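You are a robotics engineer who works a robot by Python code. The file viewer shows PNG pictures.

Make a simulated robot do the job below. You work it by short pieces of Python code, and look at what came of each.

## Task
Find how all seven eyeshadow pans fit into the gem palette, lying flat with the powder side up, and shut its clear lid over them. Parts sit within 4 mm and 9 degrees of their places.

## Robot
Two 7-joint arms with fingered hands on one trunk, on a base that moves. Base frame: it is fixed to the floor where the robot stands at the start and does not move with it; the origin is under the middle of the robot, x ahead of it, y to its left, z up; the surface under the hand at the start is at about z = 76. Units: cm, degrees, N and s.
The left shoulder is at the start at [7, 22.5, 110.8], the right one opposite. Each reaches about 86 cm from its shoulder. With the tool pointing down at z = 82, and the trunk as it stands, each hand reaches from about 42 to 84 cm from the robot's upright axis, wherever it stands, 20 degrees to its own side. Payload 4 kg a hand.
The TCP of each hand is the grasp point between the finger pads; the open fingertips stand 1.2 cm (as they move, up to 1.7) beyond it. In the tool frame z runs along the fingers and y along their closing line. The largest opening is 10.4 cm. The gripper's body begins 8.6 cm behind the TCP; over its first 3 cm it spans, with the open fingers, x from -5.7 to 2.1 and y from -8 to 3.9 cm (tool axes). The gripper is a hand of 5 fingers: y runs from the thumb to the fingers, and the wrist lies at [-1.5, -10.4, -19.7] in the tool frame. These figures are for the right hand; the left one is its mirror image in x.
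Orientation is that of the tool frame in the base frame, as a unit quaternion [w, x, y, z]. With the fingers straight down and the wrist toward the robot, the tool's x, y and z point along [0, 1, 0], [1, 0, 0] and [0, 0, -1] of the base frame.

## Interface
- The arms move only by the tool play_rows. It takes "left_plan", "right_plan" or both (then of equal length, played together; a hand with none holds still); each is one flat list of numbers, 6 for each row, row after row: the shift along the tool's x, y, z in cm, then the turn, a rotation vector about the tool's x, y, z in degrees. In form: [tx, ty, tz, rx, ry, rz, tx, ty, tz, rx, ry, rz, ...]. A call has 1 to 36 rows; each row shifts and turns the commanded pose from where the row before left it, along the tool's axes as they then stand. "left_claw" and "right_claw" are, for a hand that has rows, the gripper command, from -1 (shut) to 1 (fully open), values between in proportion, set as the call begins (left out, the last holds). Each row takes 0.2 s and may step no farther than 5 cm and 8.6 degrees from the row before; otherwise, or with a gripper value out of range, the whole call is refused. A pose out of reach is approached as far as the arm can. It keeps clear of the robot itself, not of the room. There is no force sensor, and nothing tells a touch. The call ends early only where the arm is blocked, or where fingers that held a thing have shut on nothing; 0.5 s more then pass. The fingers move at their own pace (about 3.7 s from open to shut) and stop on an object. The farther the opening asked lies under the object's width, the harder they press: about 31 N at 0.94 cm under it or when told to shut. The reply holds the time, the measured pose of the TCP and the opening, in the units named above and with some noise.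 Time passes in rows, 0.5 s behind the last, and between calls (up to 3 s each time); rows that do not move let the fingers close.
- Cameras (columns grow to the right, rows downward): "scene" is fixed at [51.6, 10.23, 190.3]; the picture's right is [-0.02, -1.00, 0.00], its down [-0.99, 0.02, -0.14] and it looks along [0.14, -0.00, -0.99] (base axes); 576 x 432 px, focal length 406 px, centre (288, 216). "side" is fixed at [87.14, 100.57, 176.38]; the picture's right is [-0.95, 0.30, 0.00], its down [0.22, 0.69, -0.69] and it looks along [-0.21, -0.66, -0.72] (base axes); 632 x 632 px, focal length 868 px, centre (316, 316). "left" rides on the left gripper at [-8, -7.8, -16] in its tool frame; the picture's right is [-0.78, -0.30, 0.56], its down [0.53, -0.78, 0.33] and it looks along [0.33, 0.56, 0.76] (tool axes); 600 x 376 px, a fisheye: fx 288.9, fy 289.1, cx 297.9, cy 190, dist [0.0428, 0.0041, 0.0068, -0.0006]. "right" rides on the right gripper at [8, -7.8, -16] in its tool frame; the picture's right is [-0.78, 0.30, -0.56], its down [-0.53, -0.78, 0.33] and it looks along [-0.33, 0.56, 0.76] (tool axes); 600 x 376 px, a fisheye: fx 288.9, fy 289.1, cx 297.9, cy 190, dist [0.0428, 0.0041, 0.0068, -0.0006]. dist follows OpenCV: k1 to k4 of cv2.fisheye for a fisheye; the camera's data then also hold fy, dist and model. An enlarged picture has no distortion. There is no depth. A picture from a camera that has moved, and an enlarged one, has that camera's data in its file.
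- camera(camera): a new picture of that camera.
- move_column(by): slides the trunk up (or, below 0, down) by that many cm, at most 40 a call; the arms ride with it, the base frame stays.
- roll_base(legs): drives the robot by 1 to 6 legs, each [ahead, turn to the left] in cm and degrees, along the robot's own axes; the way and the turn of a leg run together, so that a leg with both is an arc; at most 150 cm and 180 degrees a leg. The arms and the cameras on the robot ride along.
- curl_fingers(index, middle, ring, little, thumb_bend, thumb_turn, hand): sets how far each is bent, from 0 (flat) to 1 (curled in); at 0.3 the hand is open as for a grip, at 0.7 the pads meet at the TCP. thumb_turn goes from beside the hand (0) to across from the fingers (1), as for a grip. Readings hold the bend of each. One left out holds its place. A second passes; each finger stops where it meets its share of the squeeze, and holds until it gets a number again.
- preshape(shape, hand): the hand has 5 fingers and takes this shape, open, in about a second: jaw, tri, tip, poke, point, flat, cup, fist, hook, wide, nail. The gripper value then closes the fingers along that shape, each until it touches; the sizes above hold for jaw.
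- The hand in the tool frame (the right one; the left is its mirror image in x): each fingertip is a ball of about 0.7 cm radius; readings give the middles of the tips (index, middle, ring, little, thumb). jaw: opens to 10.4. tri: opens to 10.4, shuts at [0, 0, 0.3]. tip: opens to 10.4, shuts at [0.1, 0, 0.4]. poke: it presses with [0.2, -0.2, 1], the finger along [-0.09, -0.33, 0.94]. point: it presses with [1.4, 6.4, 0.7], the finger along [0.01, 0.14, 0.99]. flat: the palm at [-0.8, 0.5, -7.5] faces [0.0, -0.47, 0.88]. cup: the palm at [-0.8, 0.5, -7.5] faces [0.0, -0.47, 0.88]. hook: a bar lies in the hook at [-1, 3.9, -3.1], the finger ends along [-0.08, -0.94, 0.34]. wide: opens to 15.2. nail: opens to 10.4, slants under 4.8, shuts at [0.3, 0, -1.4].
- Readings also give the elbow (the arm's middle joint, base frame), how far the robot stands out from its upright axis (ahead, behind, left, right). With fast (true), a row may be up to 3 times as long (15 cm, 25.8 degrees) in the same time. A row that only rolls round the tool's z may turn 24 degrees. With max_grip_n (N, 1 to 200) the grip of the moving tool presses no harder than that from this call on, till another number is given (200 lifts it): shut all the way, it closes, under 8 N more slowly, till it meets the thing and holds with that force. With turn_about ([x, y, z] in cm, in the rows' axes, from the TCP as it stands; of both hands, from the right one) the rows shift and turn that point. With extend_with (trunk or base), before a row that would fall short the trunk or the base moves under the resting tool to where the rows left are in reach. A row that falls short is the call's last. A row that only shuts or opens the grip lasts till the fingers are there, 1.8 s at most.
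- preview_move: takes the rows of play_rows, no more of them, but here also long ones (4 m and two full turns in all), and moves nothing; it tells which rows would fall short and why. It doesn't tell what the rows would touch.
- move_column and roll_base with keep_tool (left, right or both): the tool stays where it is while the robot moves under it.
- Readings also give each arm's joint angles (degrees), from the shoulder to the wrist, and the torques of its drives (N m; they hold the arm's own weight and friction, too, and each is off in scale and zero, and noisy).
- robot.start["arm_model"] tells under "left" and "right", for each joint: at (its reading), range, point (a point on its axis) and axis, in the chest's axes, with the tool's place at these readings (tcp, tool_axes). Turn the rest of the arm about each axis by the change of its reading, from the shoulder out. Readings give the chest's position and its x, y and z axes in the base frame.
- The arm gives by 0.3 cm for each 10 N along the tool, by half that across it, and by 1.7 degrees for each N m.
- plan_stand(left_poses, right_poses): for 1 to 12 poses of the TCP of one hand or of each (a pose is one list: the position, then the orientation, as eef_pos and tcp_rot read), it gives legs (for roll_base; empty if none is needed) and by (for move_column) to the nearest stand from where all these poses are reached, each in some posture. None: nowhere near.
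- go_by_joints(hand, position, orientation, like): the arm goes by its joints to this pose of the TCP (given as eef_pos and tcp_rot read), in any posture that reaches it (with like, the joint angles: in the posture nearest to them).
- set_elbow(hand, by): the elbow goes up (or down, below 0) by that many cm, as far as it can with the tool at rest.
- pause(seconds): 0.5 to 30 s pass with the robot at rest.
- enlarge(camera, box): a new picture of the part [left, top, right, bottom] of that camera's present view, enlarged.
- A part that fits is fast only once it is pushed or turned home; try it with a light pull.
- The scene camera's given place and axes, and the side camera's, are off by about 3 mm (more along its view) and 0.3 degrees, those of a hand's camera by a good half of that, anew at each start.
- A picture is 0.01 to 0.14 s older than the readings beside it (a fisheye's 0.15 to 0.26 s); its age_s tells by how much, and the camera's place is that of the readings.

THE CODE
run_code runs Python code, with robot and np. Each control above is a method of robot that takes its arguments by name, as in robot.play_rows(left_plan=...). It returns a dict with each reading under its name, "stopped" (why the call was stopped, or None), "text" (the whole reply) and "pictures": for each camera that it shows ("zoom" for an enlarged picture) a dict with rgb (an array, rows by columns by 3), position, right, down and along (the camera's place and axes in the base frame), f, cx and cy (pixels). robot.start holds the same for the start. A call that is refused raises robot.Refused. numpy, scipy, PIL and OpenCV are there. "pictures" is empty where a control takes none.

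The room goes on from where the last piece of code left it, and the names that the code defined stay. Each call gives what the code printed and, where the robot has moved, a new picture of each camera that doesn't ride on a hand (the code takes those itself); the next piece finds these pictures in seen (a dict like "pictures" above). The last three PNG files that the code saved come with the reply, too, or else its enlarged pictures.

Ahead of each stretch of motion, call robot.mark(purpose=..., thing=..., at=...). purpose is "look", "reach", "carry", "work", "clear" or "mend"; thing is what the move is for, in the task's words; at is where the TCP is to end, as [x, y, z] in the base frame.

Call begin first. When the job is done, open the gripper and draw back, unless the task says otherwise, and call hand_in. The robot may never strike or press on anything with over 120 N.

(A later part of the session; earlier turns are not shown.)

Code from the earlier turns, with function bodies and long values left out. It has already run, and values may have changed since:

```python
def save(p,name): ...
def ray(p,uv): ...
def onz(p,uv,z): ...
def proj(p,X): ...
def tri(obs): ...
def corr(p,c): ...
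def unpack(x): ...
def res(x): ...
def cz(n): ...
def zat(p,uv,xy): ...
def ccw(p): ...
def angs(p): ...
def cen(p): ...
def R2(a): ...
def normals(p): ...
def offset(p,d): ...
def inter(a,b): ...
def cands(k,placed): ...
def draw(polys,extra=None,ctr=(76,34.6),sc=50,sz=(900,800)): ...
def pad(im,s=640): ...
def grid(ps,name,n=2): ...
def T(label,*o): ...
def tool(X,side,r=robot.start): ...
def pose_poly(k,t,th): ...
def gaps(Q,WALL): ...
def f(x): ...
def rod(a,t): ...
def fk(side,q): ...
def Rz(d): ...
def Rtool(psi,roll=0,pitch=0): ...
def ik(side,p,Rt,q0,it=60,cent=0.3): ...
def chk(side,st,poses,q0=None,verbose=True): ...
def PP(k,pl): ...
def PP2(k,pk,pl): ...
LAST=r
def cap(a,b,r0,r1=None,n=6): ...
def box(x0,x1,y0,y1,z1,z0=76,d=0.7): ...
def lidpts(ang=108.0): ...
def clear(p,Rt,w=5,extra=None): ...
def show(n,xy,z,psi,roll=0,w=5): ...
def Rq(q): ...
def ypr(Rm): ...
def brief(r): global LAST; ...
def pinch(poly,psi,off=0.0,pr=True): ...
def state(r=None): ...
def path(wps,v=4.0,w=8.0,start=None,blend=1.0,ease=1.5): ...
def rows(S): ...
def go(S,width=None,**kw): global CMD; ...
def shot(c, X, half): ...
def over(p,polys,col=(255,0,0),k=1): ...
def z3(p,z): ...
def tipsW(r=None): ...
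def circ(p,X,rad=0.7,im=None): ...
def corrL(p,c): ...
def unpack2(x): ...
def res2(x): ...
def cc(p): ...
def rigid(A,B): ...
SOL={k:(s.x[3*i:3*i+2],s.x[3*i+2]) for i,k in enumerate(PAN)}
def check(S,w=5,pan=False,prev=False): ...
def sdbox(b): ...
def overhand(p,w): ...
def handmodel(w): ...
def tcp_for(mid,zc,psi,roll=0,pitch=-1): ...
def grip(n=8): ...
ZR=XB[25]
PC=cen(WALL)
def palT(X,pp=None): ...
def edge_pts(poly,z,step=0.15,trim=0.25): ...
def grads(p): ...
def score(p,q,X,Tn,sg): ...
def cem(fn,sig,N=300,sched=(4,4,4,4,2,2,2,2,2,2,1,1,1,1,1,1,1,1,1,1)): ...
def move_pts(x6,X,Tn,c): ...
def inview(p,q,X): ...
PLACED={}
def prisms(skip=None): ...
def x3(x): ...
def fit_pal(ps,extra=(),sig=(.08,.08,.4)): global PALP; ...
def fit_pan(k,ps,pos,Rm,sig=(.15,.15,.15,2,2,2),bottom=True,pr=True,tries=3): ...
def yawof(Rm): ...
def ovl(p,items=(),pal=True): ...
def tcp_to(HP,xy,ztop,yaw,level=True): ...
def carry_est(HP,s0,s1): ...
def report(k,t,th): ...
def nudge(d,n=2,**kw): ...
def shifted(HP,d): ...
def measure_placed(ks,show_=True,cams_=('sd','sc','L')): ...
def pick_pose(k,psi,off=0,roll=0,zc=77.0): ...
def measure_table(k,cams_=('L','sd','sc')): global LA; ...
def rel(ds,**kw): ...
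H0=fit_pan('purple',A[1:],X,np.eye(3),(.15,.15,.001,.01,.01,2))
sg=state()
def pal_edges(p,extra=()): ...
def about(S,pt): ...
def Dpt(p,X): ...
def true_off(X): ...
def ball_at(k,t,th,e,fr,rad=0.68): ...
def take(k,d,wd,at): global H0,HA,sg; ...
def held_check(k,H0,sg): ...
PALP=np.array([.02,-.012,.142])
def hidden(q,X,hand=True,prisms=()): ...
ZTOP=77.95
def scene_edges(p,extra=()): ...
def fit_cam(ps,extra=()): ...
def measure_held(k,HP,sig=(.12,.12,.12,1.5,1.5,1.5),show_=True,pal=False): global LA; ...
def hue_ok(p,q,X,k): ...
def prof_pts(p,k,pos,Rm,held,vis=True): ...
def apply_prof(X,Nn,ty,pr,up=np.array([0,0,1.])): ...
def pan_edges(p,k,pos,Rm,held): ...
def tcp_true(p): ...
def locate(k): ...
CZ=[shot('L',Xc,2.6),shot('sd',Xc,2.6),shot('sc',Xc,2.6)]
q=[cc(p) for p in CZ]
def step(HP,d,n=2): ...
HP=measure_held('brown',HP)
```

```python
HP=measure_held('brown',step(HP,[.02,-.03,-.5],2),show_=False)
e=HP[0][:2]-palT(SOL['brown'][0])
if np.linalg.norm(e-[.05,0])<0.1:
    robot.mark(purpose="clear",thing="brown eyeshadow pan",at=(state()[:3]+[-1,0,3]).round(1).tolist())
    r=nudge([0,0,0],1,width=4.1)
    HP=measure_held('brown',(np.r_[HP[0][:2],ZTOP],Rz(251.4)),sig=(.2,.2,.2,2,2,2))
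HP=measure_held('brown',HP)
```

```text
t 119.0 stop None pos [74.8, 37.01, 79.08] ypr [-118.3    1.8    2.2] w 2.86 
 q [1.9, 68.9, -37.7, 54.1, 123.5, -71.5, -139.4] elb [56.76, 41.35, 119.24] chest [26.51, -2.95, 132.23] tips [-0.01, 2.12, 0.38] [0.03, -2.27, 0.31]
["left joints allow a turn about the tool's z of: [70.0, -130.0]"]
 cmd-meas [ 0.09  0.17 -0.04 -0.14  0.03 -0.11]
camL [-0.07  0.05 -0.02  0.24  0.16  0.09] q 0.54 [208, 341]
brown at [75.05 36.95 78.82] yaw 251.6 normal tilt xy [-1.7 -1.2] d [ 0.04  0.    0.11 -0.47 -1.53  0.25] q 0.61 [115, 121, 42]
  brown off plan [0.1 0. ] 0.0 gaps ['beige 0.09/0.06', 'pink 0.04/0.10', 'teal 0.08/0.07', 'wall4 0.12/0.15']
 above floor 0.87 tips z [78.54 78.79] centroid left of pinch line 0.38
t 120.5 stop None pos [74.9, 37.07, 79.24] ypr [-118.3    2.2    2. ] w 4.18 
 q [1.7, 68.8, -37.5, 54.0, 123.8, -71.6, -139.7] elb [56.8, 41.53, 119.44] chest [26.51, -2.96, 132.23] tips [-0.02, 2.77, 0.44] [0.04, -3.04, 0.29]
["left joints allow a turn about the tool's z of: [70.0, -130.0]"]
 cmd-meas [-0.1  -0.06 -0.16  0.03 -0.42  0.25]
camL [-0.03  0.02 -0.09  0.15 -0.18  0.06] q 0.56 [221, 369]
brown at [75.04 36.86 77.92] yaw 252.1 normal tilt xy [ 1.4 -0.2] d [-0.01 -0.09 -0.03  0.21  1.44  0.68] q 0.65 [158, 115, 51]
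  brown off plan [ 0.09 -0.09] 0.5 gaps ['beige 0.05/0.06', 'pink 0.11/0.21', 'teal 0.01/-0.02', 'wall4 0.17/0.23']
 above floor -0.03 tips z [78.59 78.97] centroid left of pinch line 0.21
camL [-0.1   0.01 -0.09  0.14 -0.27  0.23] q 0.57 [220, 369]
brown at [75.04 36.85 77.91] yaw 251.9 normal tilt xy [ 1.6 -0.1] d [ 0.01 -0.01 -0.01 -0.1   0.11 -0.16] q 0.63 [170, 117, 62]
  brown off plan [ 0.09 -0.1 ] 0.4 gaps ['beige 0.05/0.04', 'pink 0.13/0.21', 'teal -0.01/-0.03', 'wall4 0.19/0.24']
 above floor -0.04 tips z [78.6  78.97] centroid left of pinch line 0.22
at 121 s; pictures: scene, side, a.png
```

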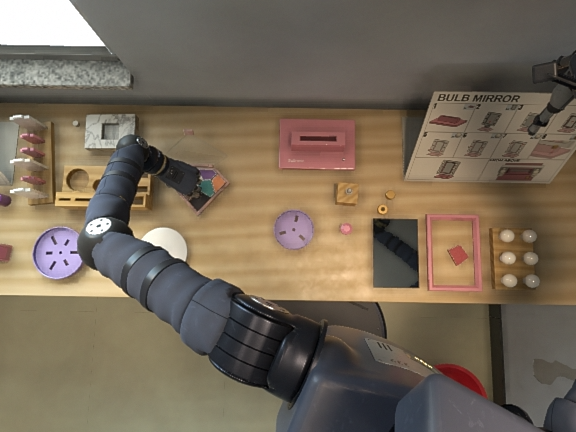

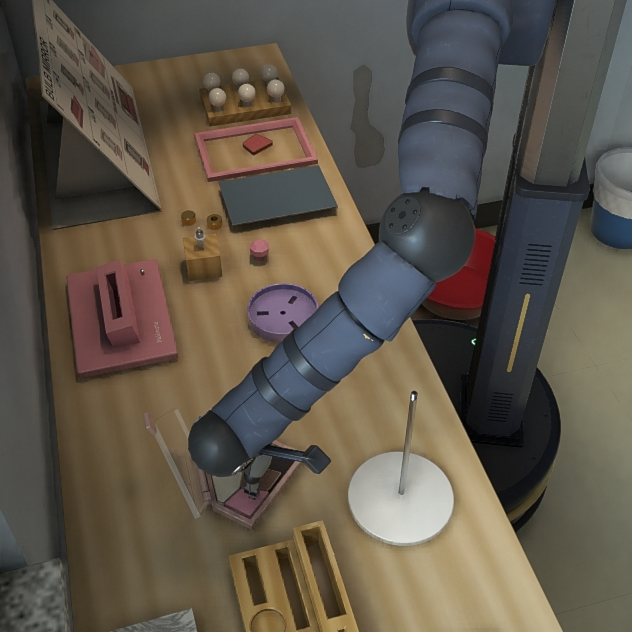

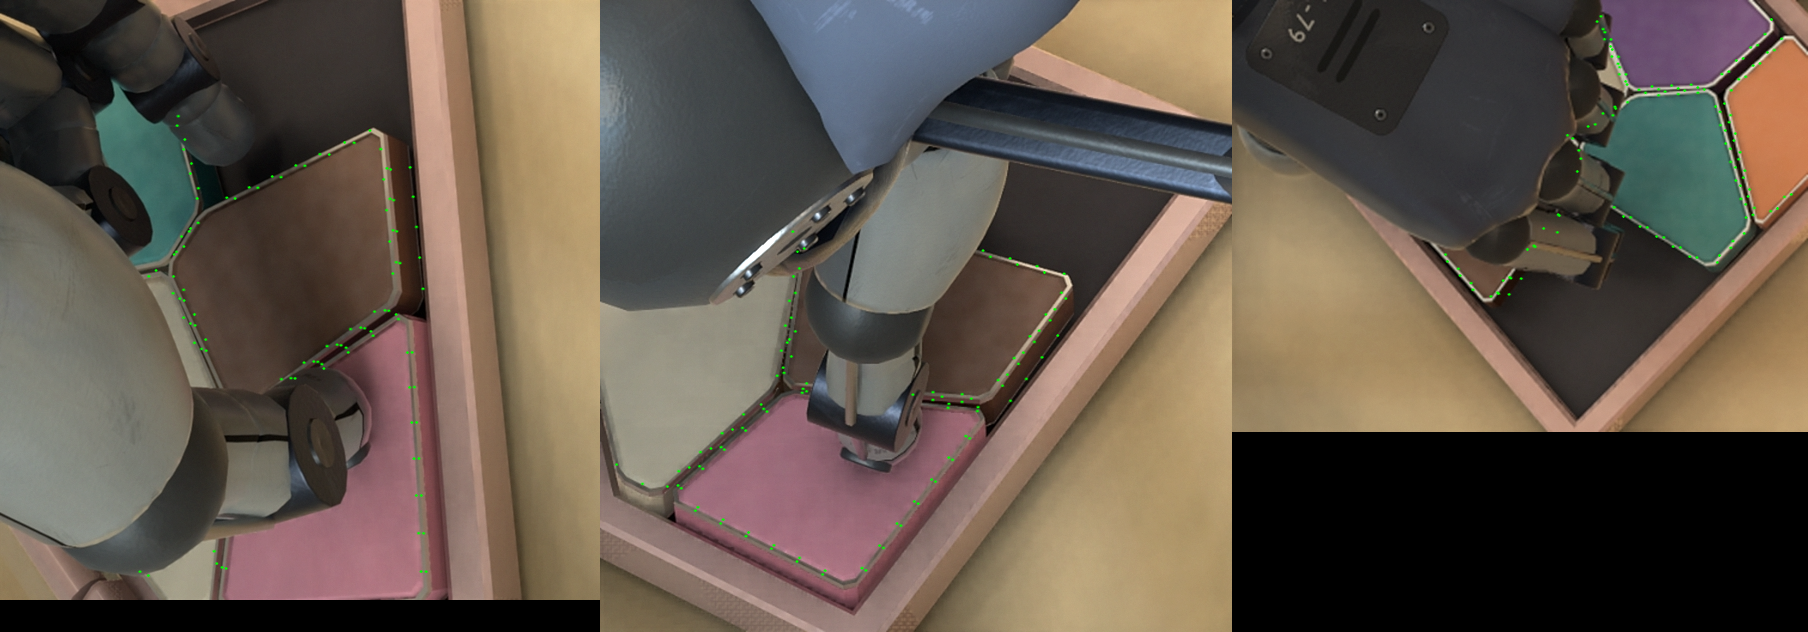

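```python
PLACED['brown']=(HP[0][:2],np.radians(yawof(HP[1])))
tp=np.array(LAST['left_fingertips'][0]);s0=state();sa=tcp_true(LA[0]);ta=sa[:3]+Rtool(*sa[3:])@tp;tb=Dpt(LA[0],tipsW()[0]);print(ta,tb)
t0=np.r_[(ta+tb)/2,s0[3:]];a=[s0[3],s0[4],8]
c0=ball_at('brown',*PLACED['brown'],3,.55);nb_=-normals(pose_poly('brown',*PLACED['brown']))[3];print(c0,nb_)
S=about(path([np.r_[c0-.4*nb_,78.6,a],np.r_[c0-.3*nb_,78.05,a],np.r_[c0+.22*nb_+[-.03,.03],78.05,a]],v=[.7,.6,.25],start=t0,ease=.8),tp);S=np.vstack([S,S[-1]])
robot.mark(purpose="work",thing="brown eyeshadow pan",at=S[-1,:3].round(1).tolist())
r=go(S);PLACED['brown']=(PLACED['brown'][0]+.15*nb_,np.radians(251.4));LOOSE={'brown','pink'};measure_placed(['brown','pink']);LOOSE=set()
p=shot('L',tipsW()[0],5);fit_cam([p,shot('L',[*PC,ZR],9)]);sa=tcp_true(p);ta=sa[:3]+Rtool(*sa[3:])@tp;tb=Dpt(p,tipsW()[0]);print(ta,tb,ball_at('brown',*PLACED['brown'],3,.55))
report('red',palT(SOL['red'][0]),SOL['red'][1]+np.radians(PALP[2]))
```

```text
[73.53700846 34.52620359 78.48450921] [73.6269761  34.70949796 78.59533537]
[73.35904756 35.19918532] [0.59887603 0.80084175]
t 121.8 stop None pos [74.7, 37.9, 78.71] ypr [-118.4    1.8    7.8] w 4.08 
 q [-0.2, 72.9, -41.4, 60.9, 124.1, -62.4, -136.6] elb [56.64, 42.38, 121.31] chest [26.56, -2.9, 132.22] tips [-0.02, 2.77, 0.44] [0.04, -2.7, 0.34]
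["left joints allow a turn about the tool's z of: [90.0, -130.0]"]
 cmd-meas [ 0.02 -0.13  0.16  0.14  0.41  0.2 ]
palette [0.032 0.001 0.282] q 0.67 [176, 149]
camL [-0.02 -0.05 -0.11 -0.08 -0.17  0.18] q 0.59 [84, 169]
brown at [75.18 37.04 77.93] yaw 251.1 normal tilt xy [-0.3  0.1] d [ 0.05  0.07 -0.03 -0.13 -0.29 -0.26] q 0.53 [132, 14, 116]
  brown off plan [0.22 0.1 ] -0.3 gaps ['beige 0.01/-0.03', 'pink -0.08/-0.04', 'teal 0.17/0.16', 'wall4 0.13/0.14']
camL [-0.07 -0.05 -0.08 -0.01 -0.3   0.19] q 0.58 [84, 169]
pink at [77.4  39.81 78.  ] yaw 51.8 normal tilt xy [1.2 1.6] d [ 0.03  0.08  0.04 -1.61  1.21 -0.04] q 0.5 [181, 144]
  pink off plan [0.   0.09] -0.6 gaps ['beige 0.18/0.20', 'brown 0.01/0.04', 'wall4 0.03/-0.03', 'wall3 0.03/-0.01']
camL [ 0.11  0.07 -0.18 -0.39  0.04 -0.05] q 0.57 [248, 365]
[73.44927507 35.37764125 77.84559082] [73.51844854 35.48050908 77.79816478] [73.47192204 35.41644455]
  red off plan [0. 0.] 0.0 gaps ['brown 0.33/0.35', 'teal 0.25/0.12', 'wall0 0.07/0.11', 'wall4 0.09/0.07']
at 122 s; pictures: scene, side, a.png
```

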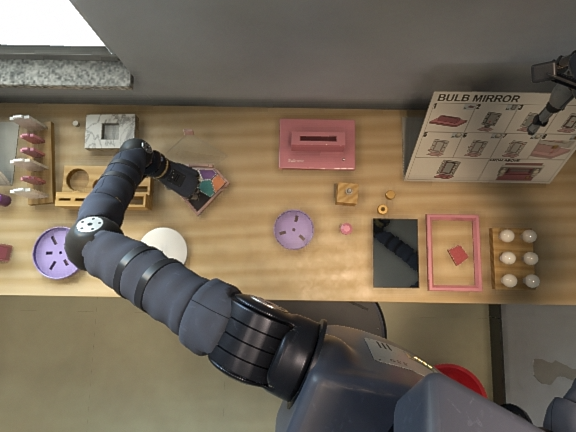

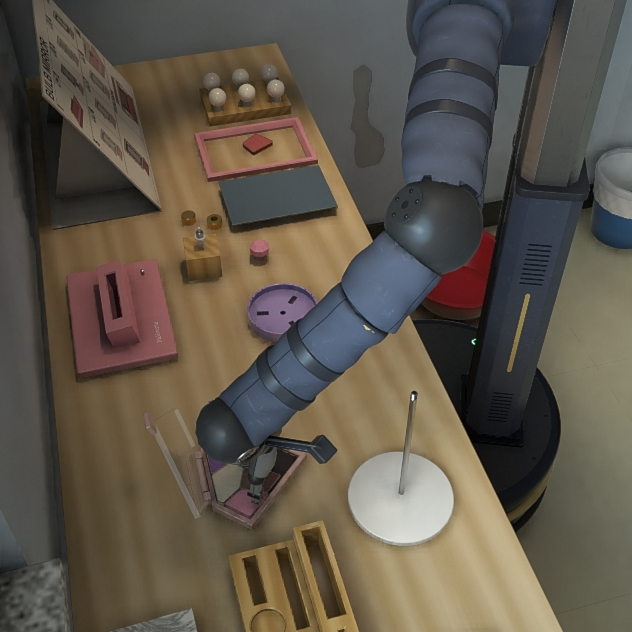

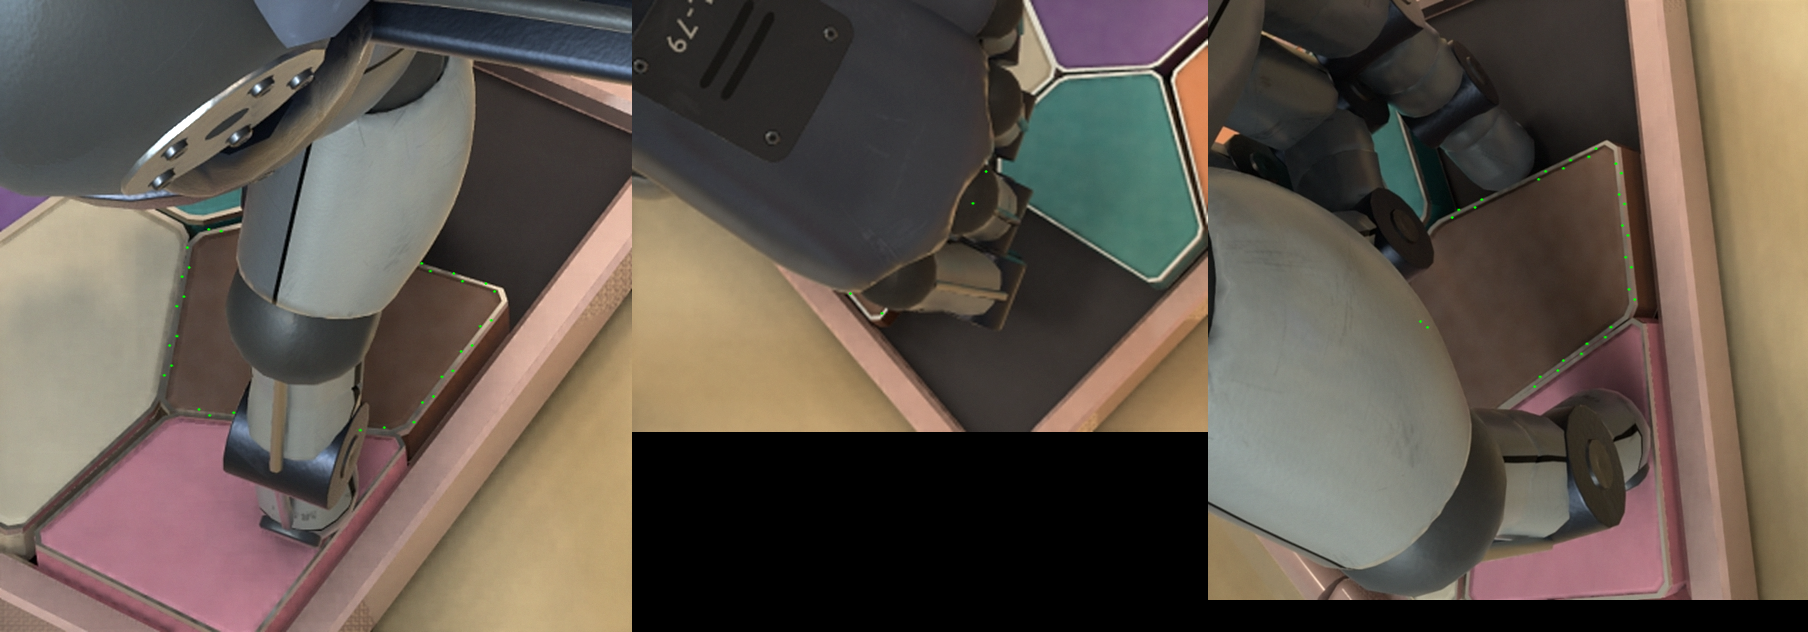

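```python
t0=np.r_[73.48,35.43,77.85,state()[3:]];a=list(t0[3:])
c0=ball_at('teal',*PLACED['teal'],1,.42);nb_=np.array([.68,-.73]);print(c0)
S=about(path([np.r_[t0[:2]+[-.2,-.25],78.15,a[0],a[1],10],np.r_[c0-.45*nb_,78.05,a[0],a[1],11],np.r_[c0+.2*nb_,78.0,a[0],a[1],11]],v=[.6,1.2,.3],start=t0,ease=.8),tp)
robot.mark(purpose="work",thing="teal eyeshadow pan",at=S[-1,:3].round(1).tolist())
r=go(S);PLACED['teal']=(PLACED['teal'][0]+.1*nb_,np.radians(3.5));measure_placed(['teal'],False,('sc','sd'))
G,wd=pick_pose('red',-59,0,0,76.93);s0=state()
S=path([s0+[-.25,.2,2,0,0,0],[72,30,85,-110,0,3],[62,-5,87,-85,0,-1],G+[.7,2.5,7,0,0,0],G+[0,0,4,0,0,0],G+[0,0,1.7,0,0,0]],v=[1.2,3.5,4.8,4.8,3.5,2],w=8.4,ease=1.4);check(np.vstack([S,G]),5.3,prev=False)
txt=robot.preview_move(left_plan=rows(np.vstack([S,G])))['text'];print(txt.split('left fingertips')[0]);print(r['right_elbow'],r['right_eef_pos'])
```

```text
[73.64571417 33.49728748]
t 123.2 stop None pos [74.92, 35.77, 79.08] ypr [-118.1    2.1   11.1] w 4.08 
 q [-1.1, 75.2, -42.2, 69.2, 120.6, -55.7, -129.0] elb [56.89, 42.92, 122.52] chest [26.55, -2.81, 132.3] tips [-0.02, 2.77, 0.44] [0.04, -2.7, 0.34]
["left joints allow a turn about the tool's z of: [100.0, -360.0]"]
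 cmd-meas [ 0.11 -0.1  -0.12 -0.34 -0.28 -0.05]
palette [ 0.029 -0.005  0.268] q 0.66 [236, 180]
teal at [75.64 32.06 77.96] yaw 4.2 normal tilt xy [1.  0.8] d [-0.04 -0.05 -0.   -0.78  0.99  0.68] q 0.59 [74, 48]
  teal off plan [ 0.11 -0.1 ] 1.0 gaps ['beige 0.15/0.15', 'purple 0.08/0.10', 'orange 0.03/0.07', 'brown 0.30/0.28', 'wall0 0.04/0.08']
  index edge 2 at 2.03/4.09 angle 2.3;  thumb edge 0 at 2.73/5.15 angle 3.9; width 3.91
23 rows; clear [(0.4, 'frame'), (4.8, 'lid'), (4.9, 'bulbs'), (5.3, 'plate')]
every row is in reach

[48.78, -47.5, 130.41] [79.44, -33.31, 126.6]
at 123 s; pictures: scene, side, 737_zoom.png, 738_zoom.png, 739_zoom.png
```

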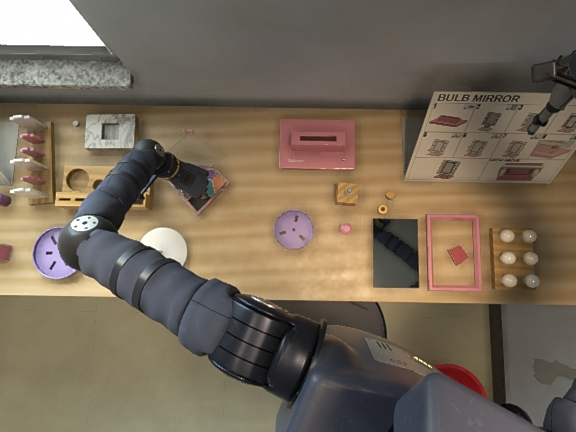

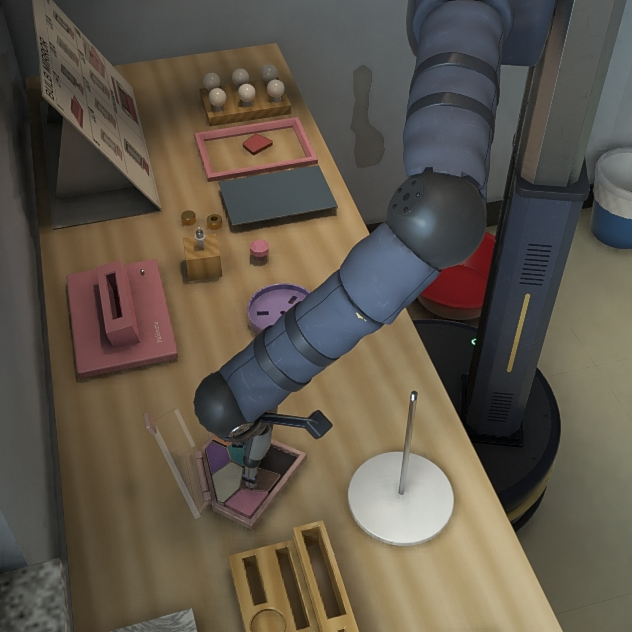

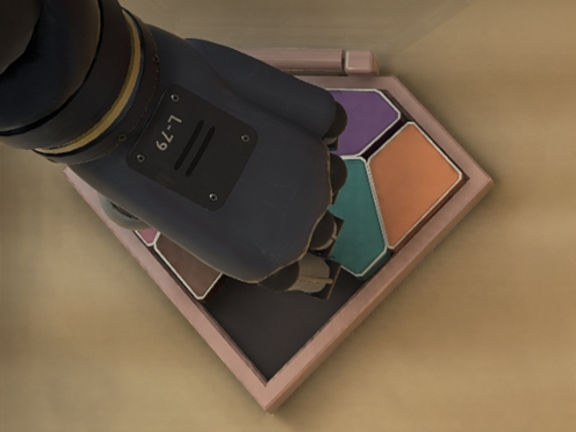

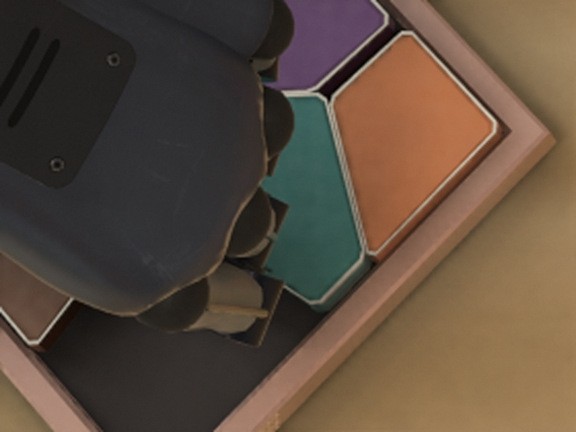

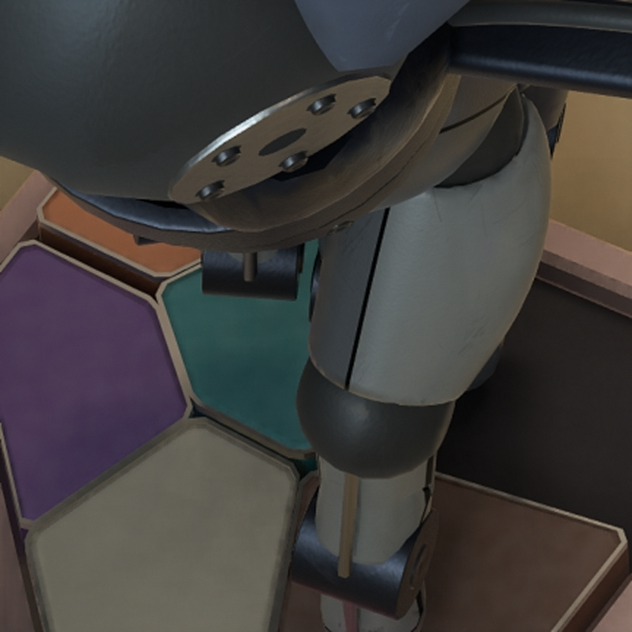

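```python
robot.mark(purpose="reach",thing="red eyeshadow pan",at=G[:3].round(1).tolist())
S=np.vstack([S,S[-1]])
r=go(S,width=wd+1.15);measure_placed(['teal','orange','purple','pink','beige','brown'],False,('sd','sc'));report('red',palT(SOL['red'][0]),SOL['red'][1]+np.radians(PALP[2]));st=locate('red');print(G,G-st)
save(np.hstack([pad(shot(c,[*PC,ZR],8.5)['rgb']) for c in('sd','sc')]),'b.png')
```

```text
t 129.1 stop None pos [55.45, -38.1, 78.71] ypr [-59.1  -0.2  -0.9] w 4.91 
 q [33.4, -7.0, -84.3, 67.6, 2.7, -54.5, 54.8] elb [56.57, 1.55, 105.59] chest [26.54, -2.85, 132.33] tips [0.07, 3.28, 0.42] [0.01, -3.31, 0.3]
["left joints allow a turn about the tool's z of: [50.0, 0.0]"]
 cmd-meas [ 0.18 -0.02  0.3   0.15  0.24 -0.12]
palette [0.022 0.004 0.373] q 0.67 [247, 195]
teal at [75.71 32.   77.96] yaw 2.9 normal tilt xy [-0.6  0.4] d [ 0.06 -0.07  0.   -0.36 -0.61 -1.29] q 0.72 [172, 144]
  teal off plan [ 0.17 -0.18] -0.4 gaps ['beige 0.16/0.12', 'purple 0.05/0.02', 'orange -0.01/-0.05', 'brown 0.38/0.34', 'wall0 0.06/0.06']
orange at [76.92 28.97 77.91] yaw 272.1 normal tilt xy [-0.  -1.3] d [ 0.01 -0.   -0.05  1.35 -0.04 -0.17] q 0.7 [167, 158]
  orange off plan [-0.05 -0.11] -0.2 gaps ['purple 0.37/0.37', 'teal -0.01/-0.04', 'wall1 0.03/0.00', 'wall0 -0.03/-0.04']
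purple at [79.54 31.94 77.95] yaw 93.7 normal tilt xy [ 1.1 -0.1] d [ 0.02 -0.01 -0.01  0.13  1.12 -0.35] q 0.64 [146, 126]
  purple off plan [0.1  0.12] -0.4 gaps ['beige 0.04/0.04', 'teal 0.06/0.05', 'orange 0.37/0.39', 'wall2 0.01/-0.04', 'wall1 0.10/0.09']
pink at [77.4  39.81 77.98] yaw 52.1 normal tilt xy [-0.2  0.7] d [-0.   -0.    0.02 -0.68 -0.17  0.3 ] q 0.61 [232, 169]
  pink off plan [0.02 0.09] -0.4 gaps ['beige 0.17/0.22', 'brown 0.01/0.03', 'wall4 0.03/-0.01', 'wall3 0.01/-0.02']
beige at [79.06 36.17 78.03] yaw 185.5 normal tilt xy [0.4 3.3] d [ 0.    0.08  0.07 -3.28  0.34 -0.73] q 0.53 [175, 156]
  beige off plan [0.06 0.08] -0.9 gaps ['purple 0.09/0.14', 'pink 0.10/0.18', 'brown -0.04/-0.05', 'teal 0.19/0.18', 'wall2 0.04/-0.03', 'wall3 -0.03/-0.05']
brown at [75.17 37.08 77.99] yaw 251.2 normal tilt xy [-0.5 -0.6] d [-0.01  0.04  0.03  0.55 -0.49  0.08] q 0.66 [195, 172]
  brown off plan [0.22 0.13] -0.3 gaps ['beige -0.02/-0.02', 'pink -0.02/-0.00', 'teal 0.42/0.38', 'wall4 0.10/0.12']
  red off plan [0. 0.] 0.0 gaps ['brown 0.36/0.38', 'teal 0.36/0.36', 'wall0 0.07/0.11', 'wall4 0.09/0.07']
true tcp [[55.46, -38.27, 78.69, -59.09, -0.32, -0.74], [55.46, -38.27, 78.69, -59.09, -0.31, -0.75], [55.46, -38.27, 78.69, -59.09, -0.31, -0.74]] 1
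red at [ 55.56 -38.11  77.02] yaw 359.9 normal tilt xy [-0.  0.] d [ 0.01 -0.02  0.   -0.   -0.   -0.1 ] q 0.62 [215, 25]
[ 55.62759394 -38.11850112  77.30994212 -59.           0.
  -1.        ] [ 0.16743069  0.14865724 -1.38316291  0.08845111  0.31306866 -0.25456455]
at 129 s; pictures: scene, side, a.png, b.png
```

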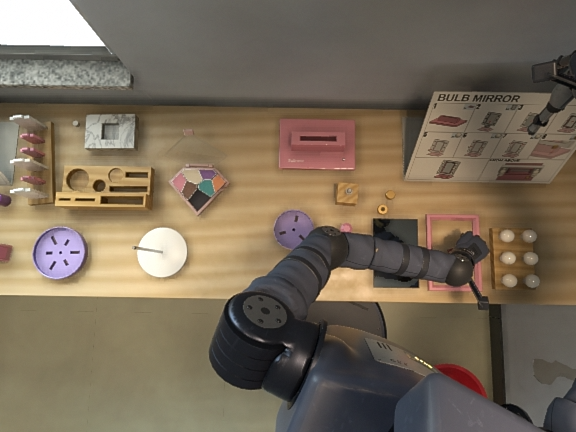

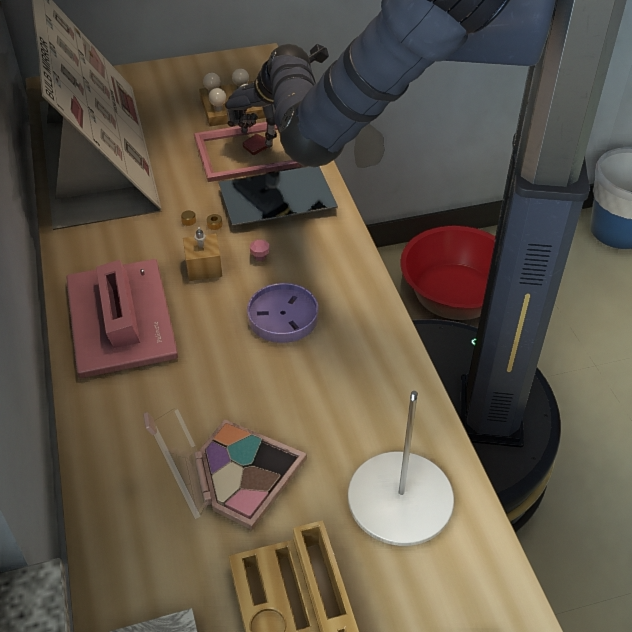

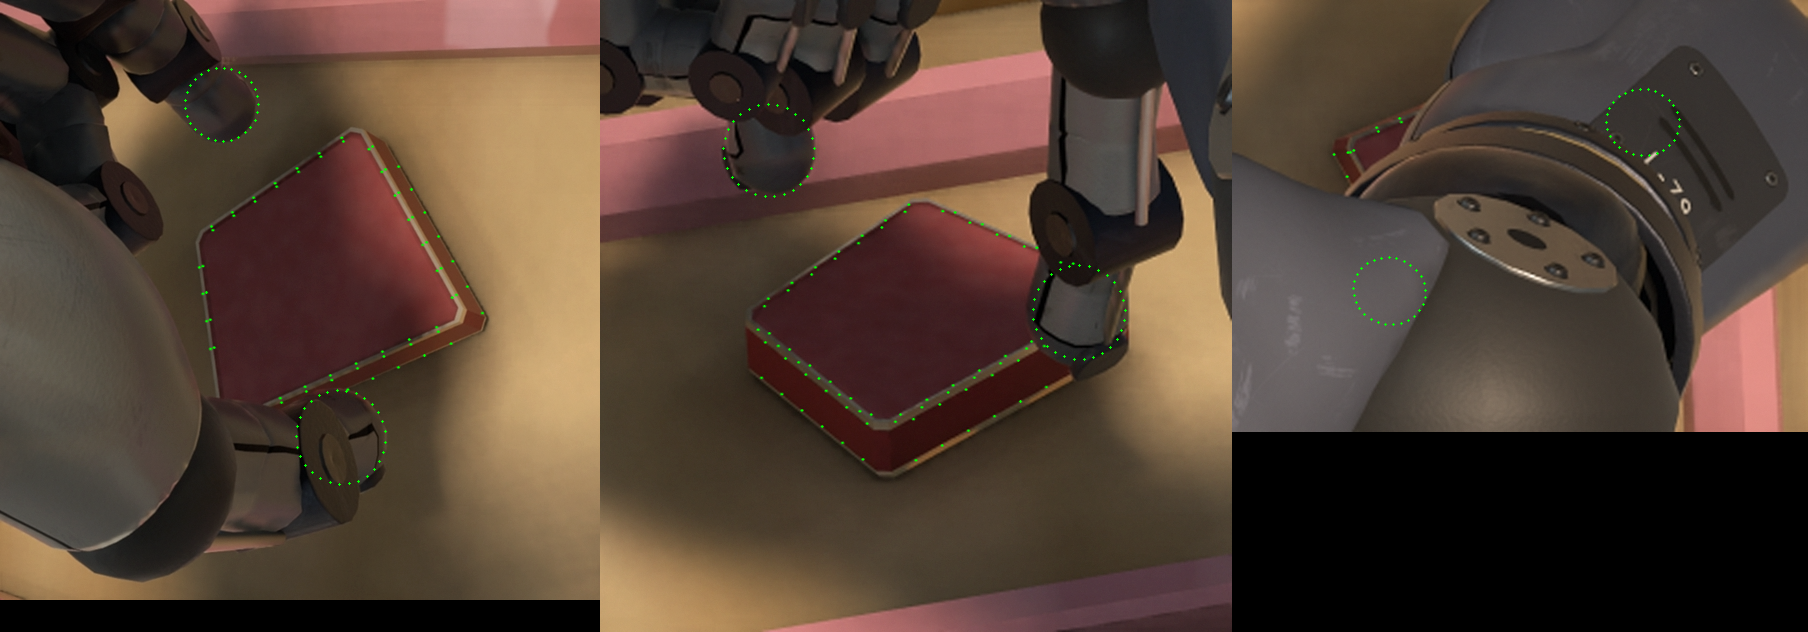

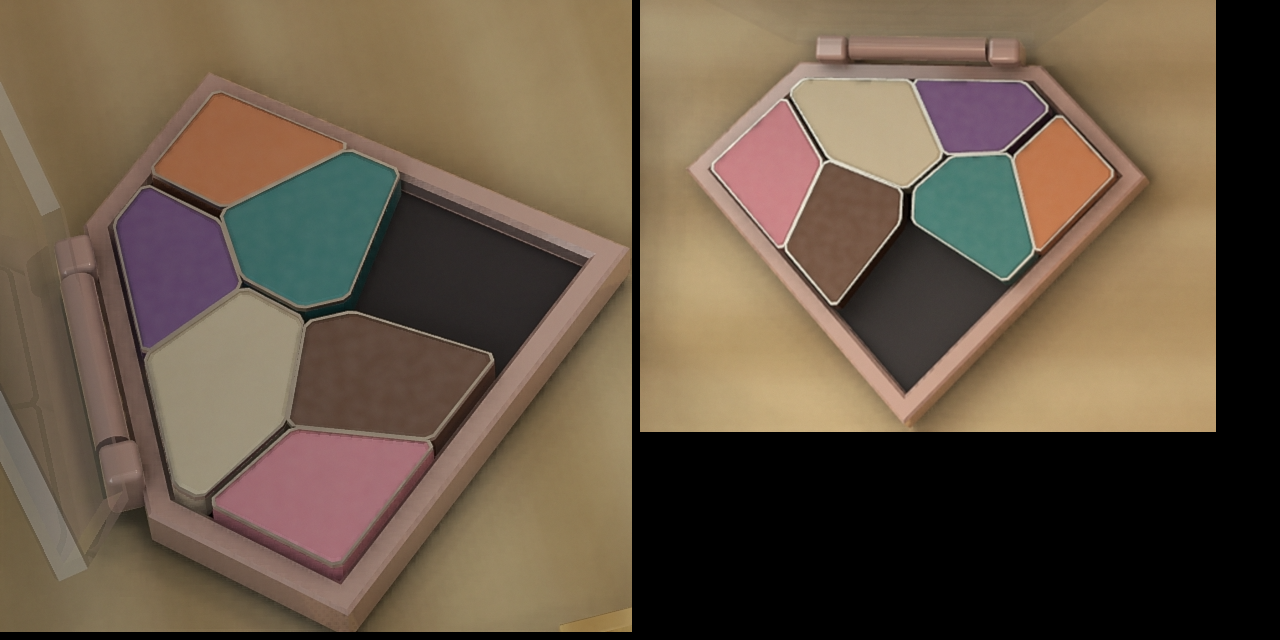

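```python
PLACED['beige']=(np.array([79.07,36.11]),np.radians(186.3))
take('red',[.17,.12,-1.38],wd,[72.2,34.4,79.0])
rel([[0,0,1.2],[0,.3,3]],v=[.7,1.5],ease=1)
if held_check('red',H0,sg):
    G=tcp_to(carry_est(H0,sg,state()),palT(SOL['red'][0])+[0,0],ZTOP+1.7,109.5,False);G[5]=-4;print(G)
    S=path([[56,-34,85,-55,0,-1],[65,5,85,5,0,-1],G+[-.5,-1.5,2.5,-2,0,0],G],v=[3,4.5,4.5,1.2],w=8.4);S=np.vstack([S,S[-1]]);check(S,4,True)
    txt=robot.preview_move(left_plan=rows(S))['text'];print(txt.split('left fingertips')[0])
    if 'every row' in txt:
        r=go(S);HP=measure_held('red',carry_est(H0,sg,state()),sig=(.2,.2,.2,2,2,2));HP=measure_held('red',HP)
```

```text
t 130.1 stop None pos [55.56, -37.93, 77.35] ypr [-59.3  -0.2  -0.9] w 4.91 
 q [35.2, -7.0, -88.1, 65.1, 3.8, -51.9, 58.4] elb [56.94, 1.35, 105.65] chest [26.53, -2.83, 132.32] tips [0.07, 3.28, 0.42] [0.01, -3.31, 0.3]
["left joints allow a turn about the tool's z of: [40.0, -10.0]"]
 cmd-meas [ 0.06 -0.05 -0.02  0.11 -0.    0.  ]
t 131.4 stop None pos [55.55, -37.94, 77.35] ypr [-59.3  -0.2  -0.9] w 3.52 
 q [35.2, -7.0, -88.1, 65.2, 3.8, -51.9, 58.4] elb [56.94, 1.35, 105.65] chest [26.55, -2.85, 132.32] tips [0.0, 2.47, 0.42] [-0.04, -2.53, 0.34]
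["left joints allow a turn about the tool's z of: [40.0, -10.0]"]
red at [ 55.5  -38.    77.16] yaw 0.4 normal tilt xy [-0.5 -0.5] d [-0.05  0.09  0.14  0.5  -0.52  0.42] q 0.67 [143]
red at [ 55.49 -38.08  77.02] yaw 0.1 normal tilt xy [-0.  0.] d [-0.06  0.01 -0.   -0.   -0.    0.14] q 0.6 [186]
t 132.6 stop None pos [55.5, -37.58, 80.53] ypr [-59.3  -0.2  -0.8] w 3.47 
 q [36.3, -5.0, -86.8, 72.6, 5.1, -57.5, 57.1] elb [58.07, 2.04, 105.78] chest [26.54, -2.84, 132.32] tips [0.0, 2.47, 0.42] [-0.04, -2.53, 0.34]
["left joints allow a turn about the tool's z of: [50.0, -10.0]"]
 cmd-meas [ 0.05 -0.06 -0.18 -0.   -0.03 -0.11]
red at [ 55.36 -37.7   80.02] yaw 359.6 normal tilt xy [-0.7  0.7] d [-0.09 -0.06 -0.32 -1.26 -0.22 -0.81] q 0.67 [144]
[72.02619627 34.35584451 79.83920364 49.82227923 -0.21265927 -4.        ]
23 rows; clear [(3.3, 'frame'), (4.2, 'dish'), (4.6, 'block'), (4.8, 'knob')]
every row is in reach

t 137.3 stop None pos [72.08, 34.34, 79.77] ypr [49.7 -0.2 -4. ] w 3.46 
 q [-4.3, 78.0, -59.3, 107.5, 6.1, -68.4, 145.0] elb [56.08, 43.52, 123.91] chest [26.56, -2.8, 132.25] tips [0.0, 2.47, 0.42] [-0.04, -2.53, 0.34]
["left joints allow a turn about the tool's z of: [90.0, -110.0]"]
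 cmd-meas [-0.05  0.02  0.07  0.11  0.03 -0.  ]
camL [ 0.06 -0.16 -0.1   0.41 -0.25 -0.24] q 0.71 [278, 832]
red at [72.16 34.12 79.39] yaw 109.5 normal tilt xy [-2.8 -3.8] d [ 0.01 -0.21 -0.19  1.07 -1.45  0.02] q 0.62 [144, 87, 8]
  red off plan [ 0.07 -0.21] -0.1 gaps ['brown 0.49/0.51', 'teal 0.19/0.18', 'wall0 -0.04/0.00', 'wall4 0.30/0.27']
 above floor 1.44 tips z [79.53 79.22] centroid left of pinch line -0.02
camL [ 0.03 -0.16 -0.13  0.42 -0.36 -0.24] q 0.7 [289, 836]
red at [72.16 34.11 79.39] yaw 109.4 normal tilt xy [-2.9 -3.7] d [-0.   -0.01 -0.   -0.06 -0.09 -0.05] q 0.62 [143, 86, 23]
  red off plan [ 0.07 -0.22] -0.1 gaps ['brown 0.50/0.51', 'teal 0.19/0.18', 'wall0 -0.04/-0.00', 'wall4 0.30/0.27']
 above floor 1.44 tips z [79.51 79.2 ] centroid left of pinch line -0.02
at 137 s; pictures: scene, side, b.png, a.png
```

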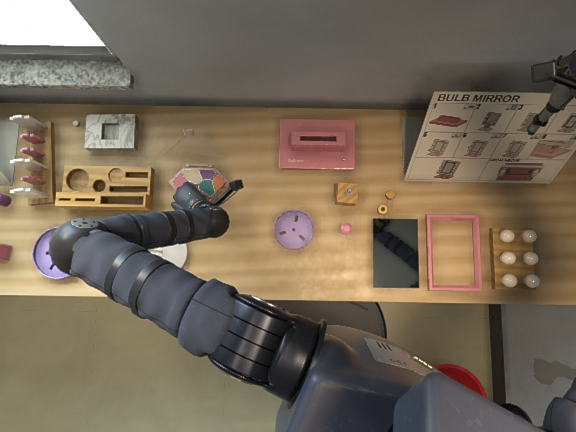

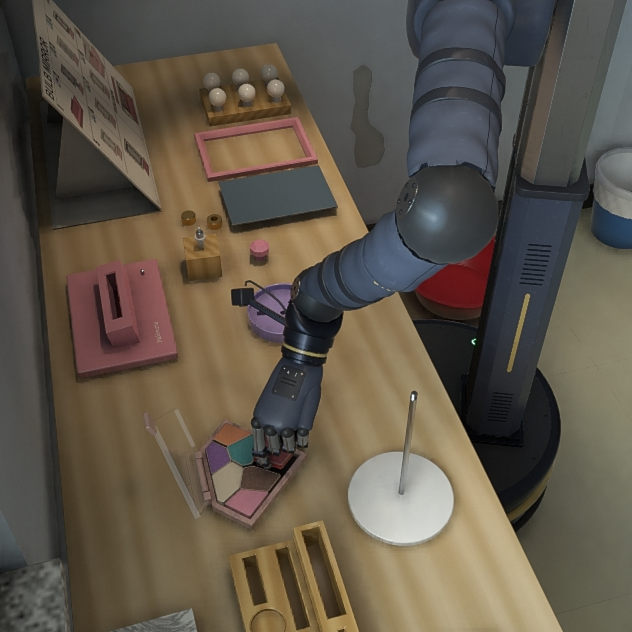

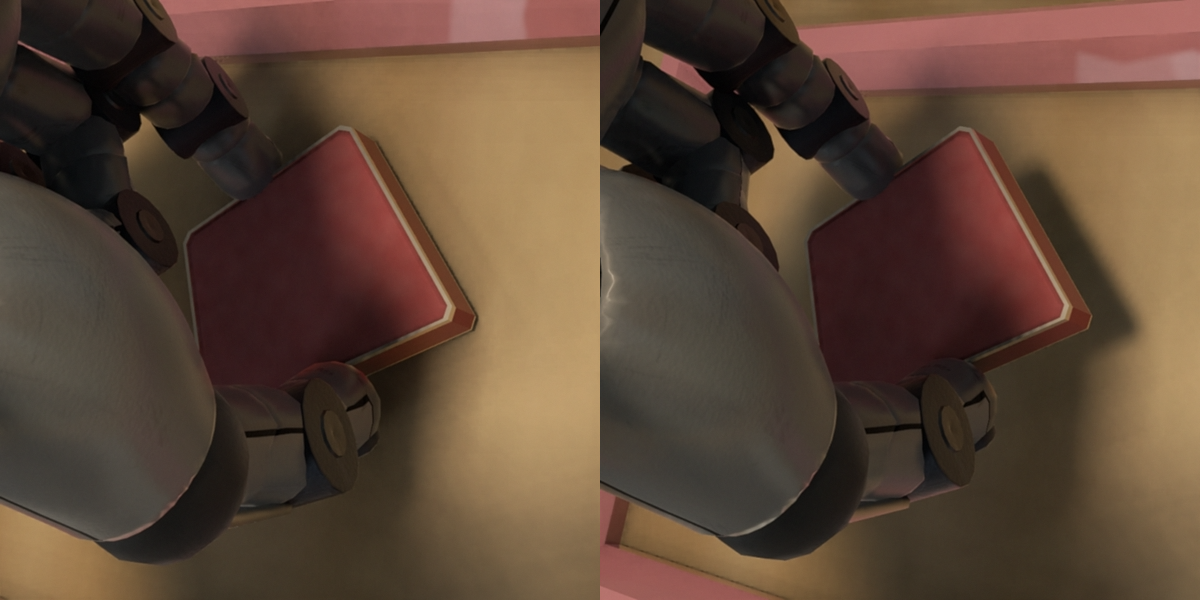

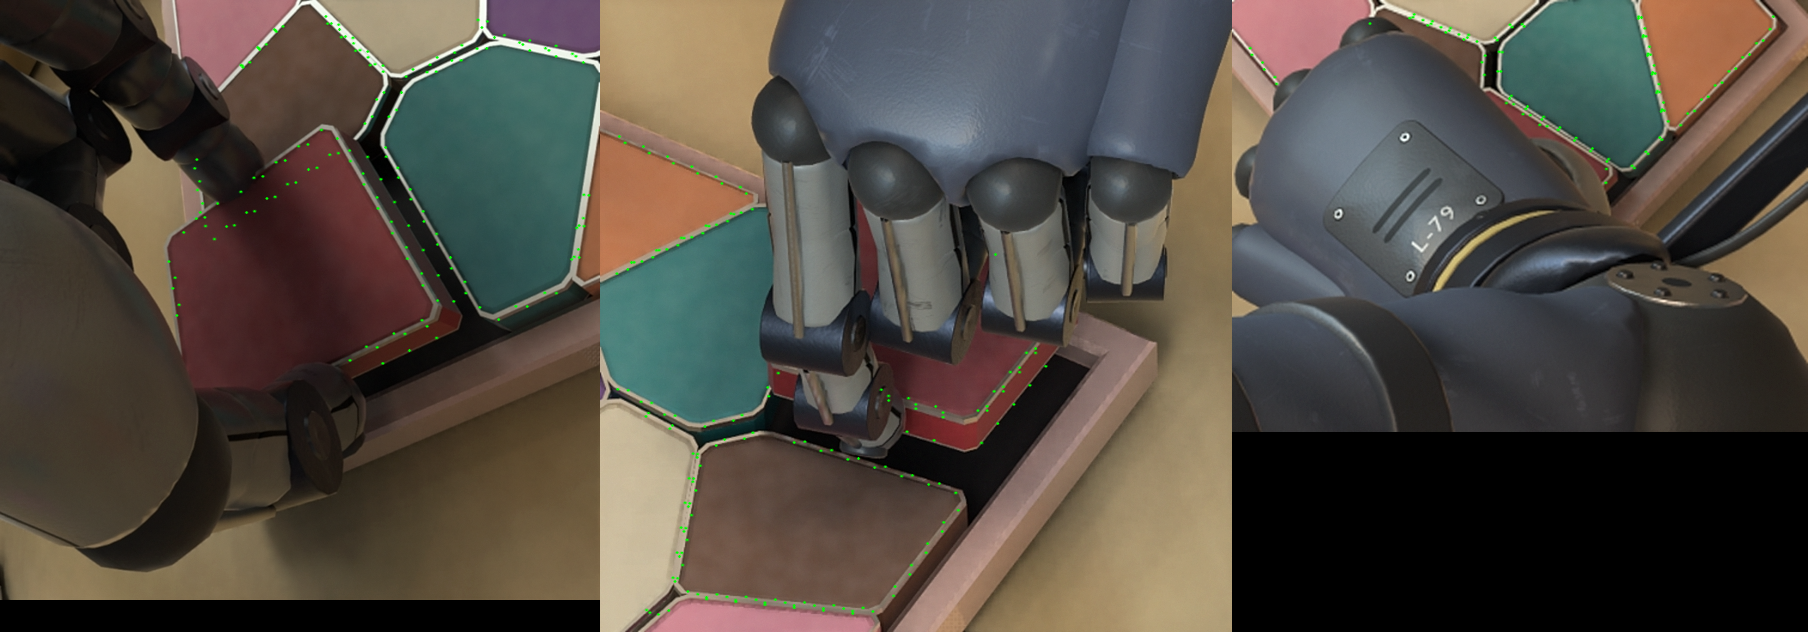

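```python
HP=measure_held('red',step(HP,[-.02,.17,-.6],3),show_=False)
e=HP[0][:2]-palT(SOL['red'][0])
if np.linalg.norm(e-[.05,-.02])<0.12:
    robot.mark(purpose="clear",thing="red eyeshadow pan",at=(state()[:3]+[0,0,4]).round(1).tolist())
    r=nudge([0,0,0],1,width=4.6)
    HP=measure_held('red',(np.r_[HP[0][:2],ZTOP],Rz(109.5)),sig=(.2,.2,.2,2,2,2))
HP=measure_held('red',HP)
```

```text
t 138.2 stop None pos [71.92, 34.55, 79.3] ypr [49.7 -0.2 -4. ] w 3.46 
 q [-4.5, 77.4, -59.4, 106.5, 5.6, -67.9, 145.0] elb [55.99, 43.54, 123.3] chest [26.55, -2.81, 132.25] tips [0.0, 2.47, 0.42] [-0.04, -2.53, 0.34]
["left joints allow a turn about the tool's z of: [90.0, -110.0]"]
 cmd-meas [ 0.14 -0.04 -0.13  0.    0.    0.  ]
camL [ 0.16 -0.2  -0.15  0.44 -0.49 -0.14] q 0.71 [283, 842]
red at [72.21 34.28 78.8 ] yaw 109.1 normal tilt xy [-2.5 -4.7] d [ 0.06 -0.    0.01  1.04  0.38 -0.3 ] q 0.66 [149, 84, 23]
  red off plan [ 0.11 -0.05] -0.5 gaps ['brown 0.35/0.34', 'teal 0.26/0.22', 'wall0 0.13/0.13', 'wall4 0.21/0.16']
 above floor 0.85 tips z [79.02 78.7 ] centroid left of pinch line -0.07
t 139.5 stop None pos [71.91, 34.55, 79.31] ypr [49.7 -0.2 -4. ] w 4.54 
 q [-4.5, 77.4, -59.4, 106.5, 5.7, -67.9, 145.0] elb [55.99, 43.54, 123.3] chest [26.55, -2.81, 132.25] tips [-0.01, 3.04, 0.35] [-0.03, -3.08, 0.34]
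["left joints allow a turn about the tool's z of: [90.0, -110.0]"]
 cmd-meas [ 0.01  0.   -0.01  0.    0.    0.  ]
camL [ 0.16 -0.13 -0.22  0.37 -0.36 -0.17] q 0.72 [313, 876]
red at [72.18 34.36 77.86] yaw 111.0 normal tilt xy [-1.7 -2.6] d [-0.02  0.08 -0.09  2.56 -1.74  1.5 ] q 0.69 [171, 83, 32]
  red off plan [0.09 0.03] 1.5 gaps ['brown 0.24/0.36', 'teal 0.25/0.35', 'wall0 0.08/0.26', 'wall4 0.09/0.16']
 above floor -0.09 tips z [79.06 78.59] centroid left of pinch line -0.07
camL [ 0.16 -0.13 -0.18  0.3  -0.34 -0.15] q 0.72 [288, 878]
red at [72.19 34.35 77.86] yaw 110.9 normal tilt xy [-2.4 -2.4] d [ 0.01 -0.01 -0.   -0.16 -0.74 -0.1 ] q 0.69 [183, 84, 21]
  red off plan [0.09 0.02] 1.4 gaps ['brown 0.24/0.36', 'teal 0.24/0.34', 'wall0 0.08/0.25', 'wall4 0.10/0.17']
 above floor -0.09 tips z [79.08 78.62] centroid left of pinch line -0.07
at 140 s; pictures: scene, side, a.png
```

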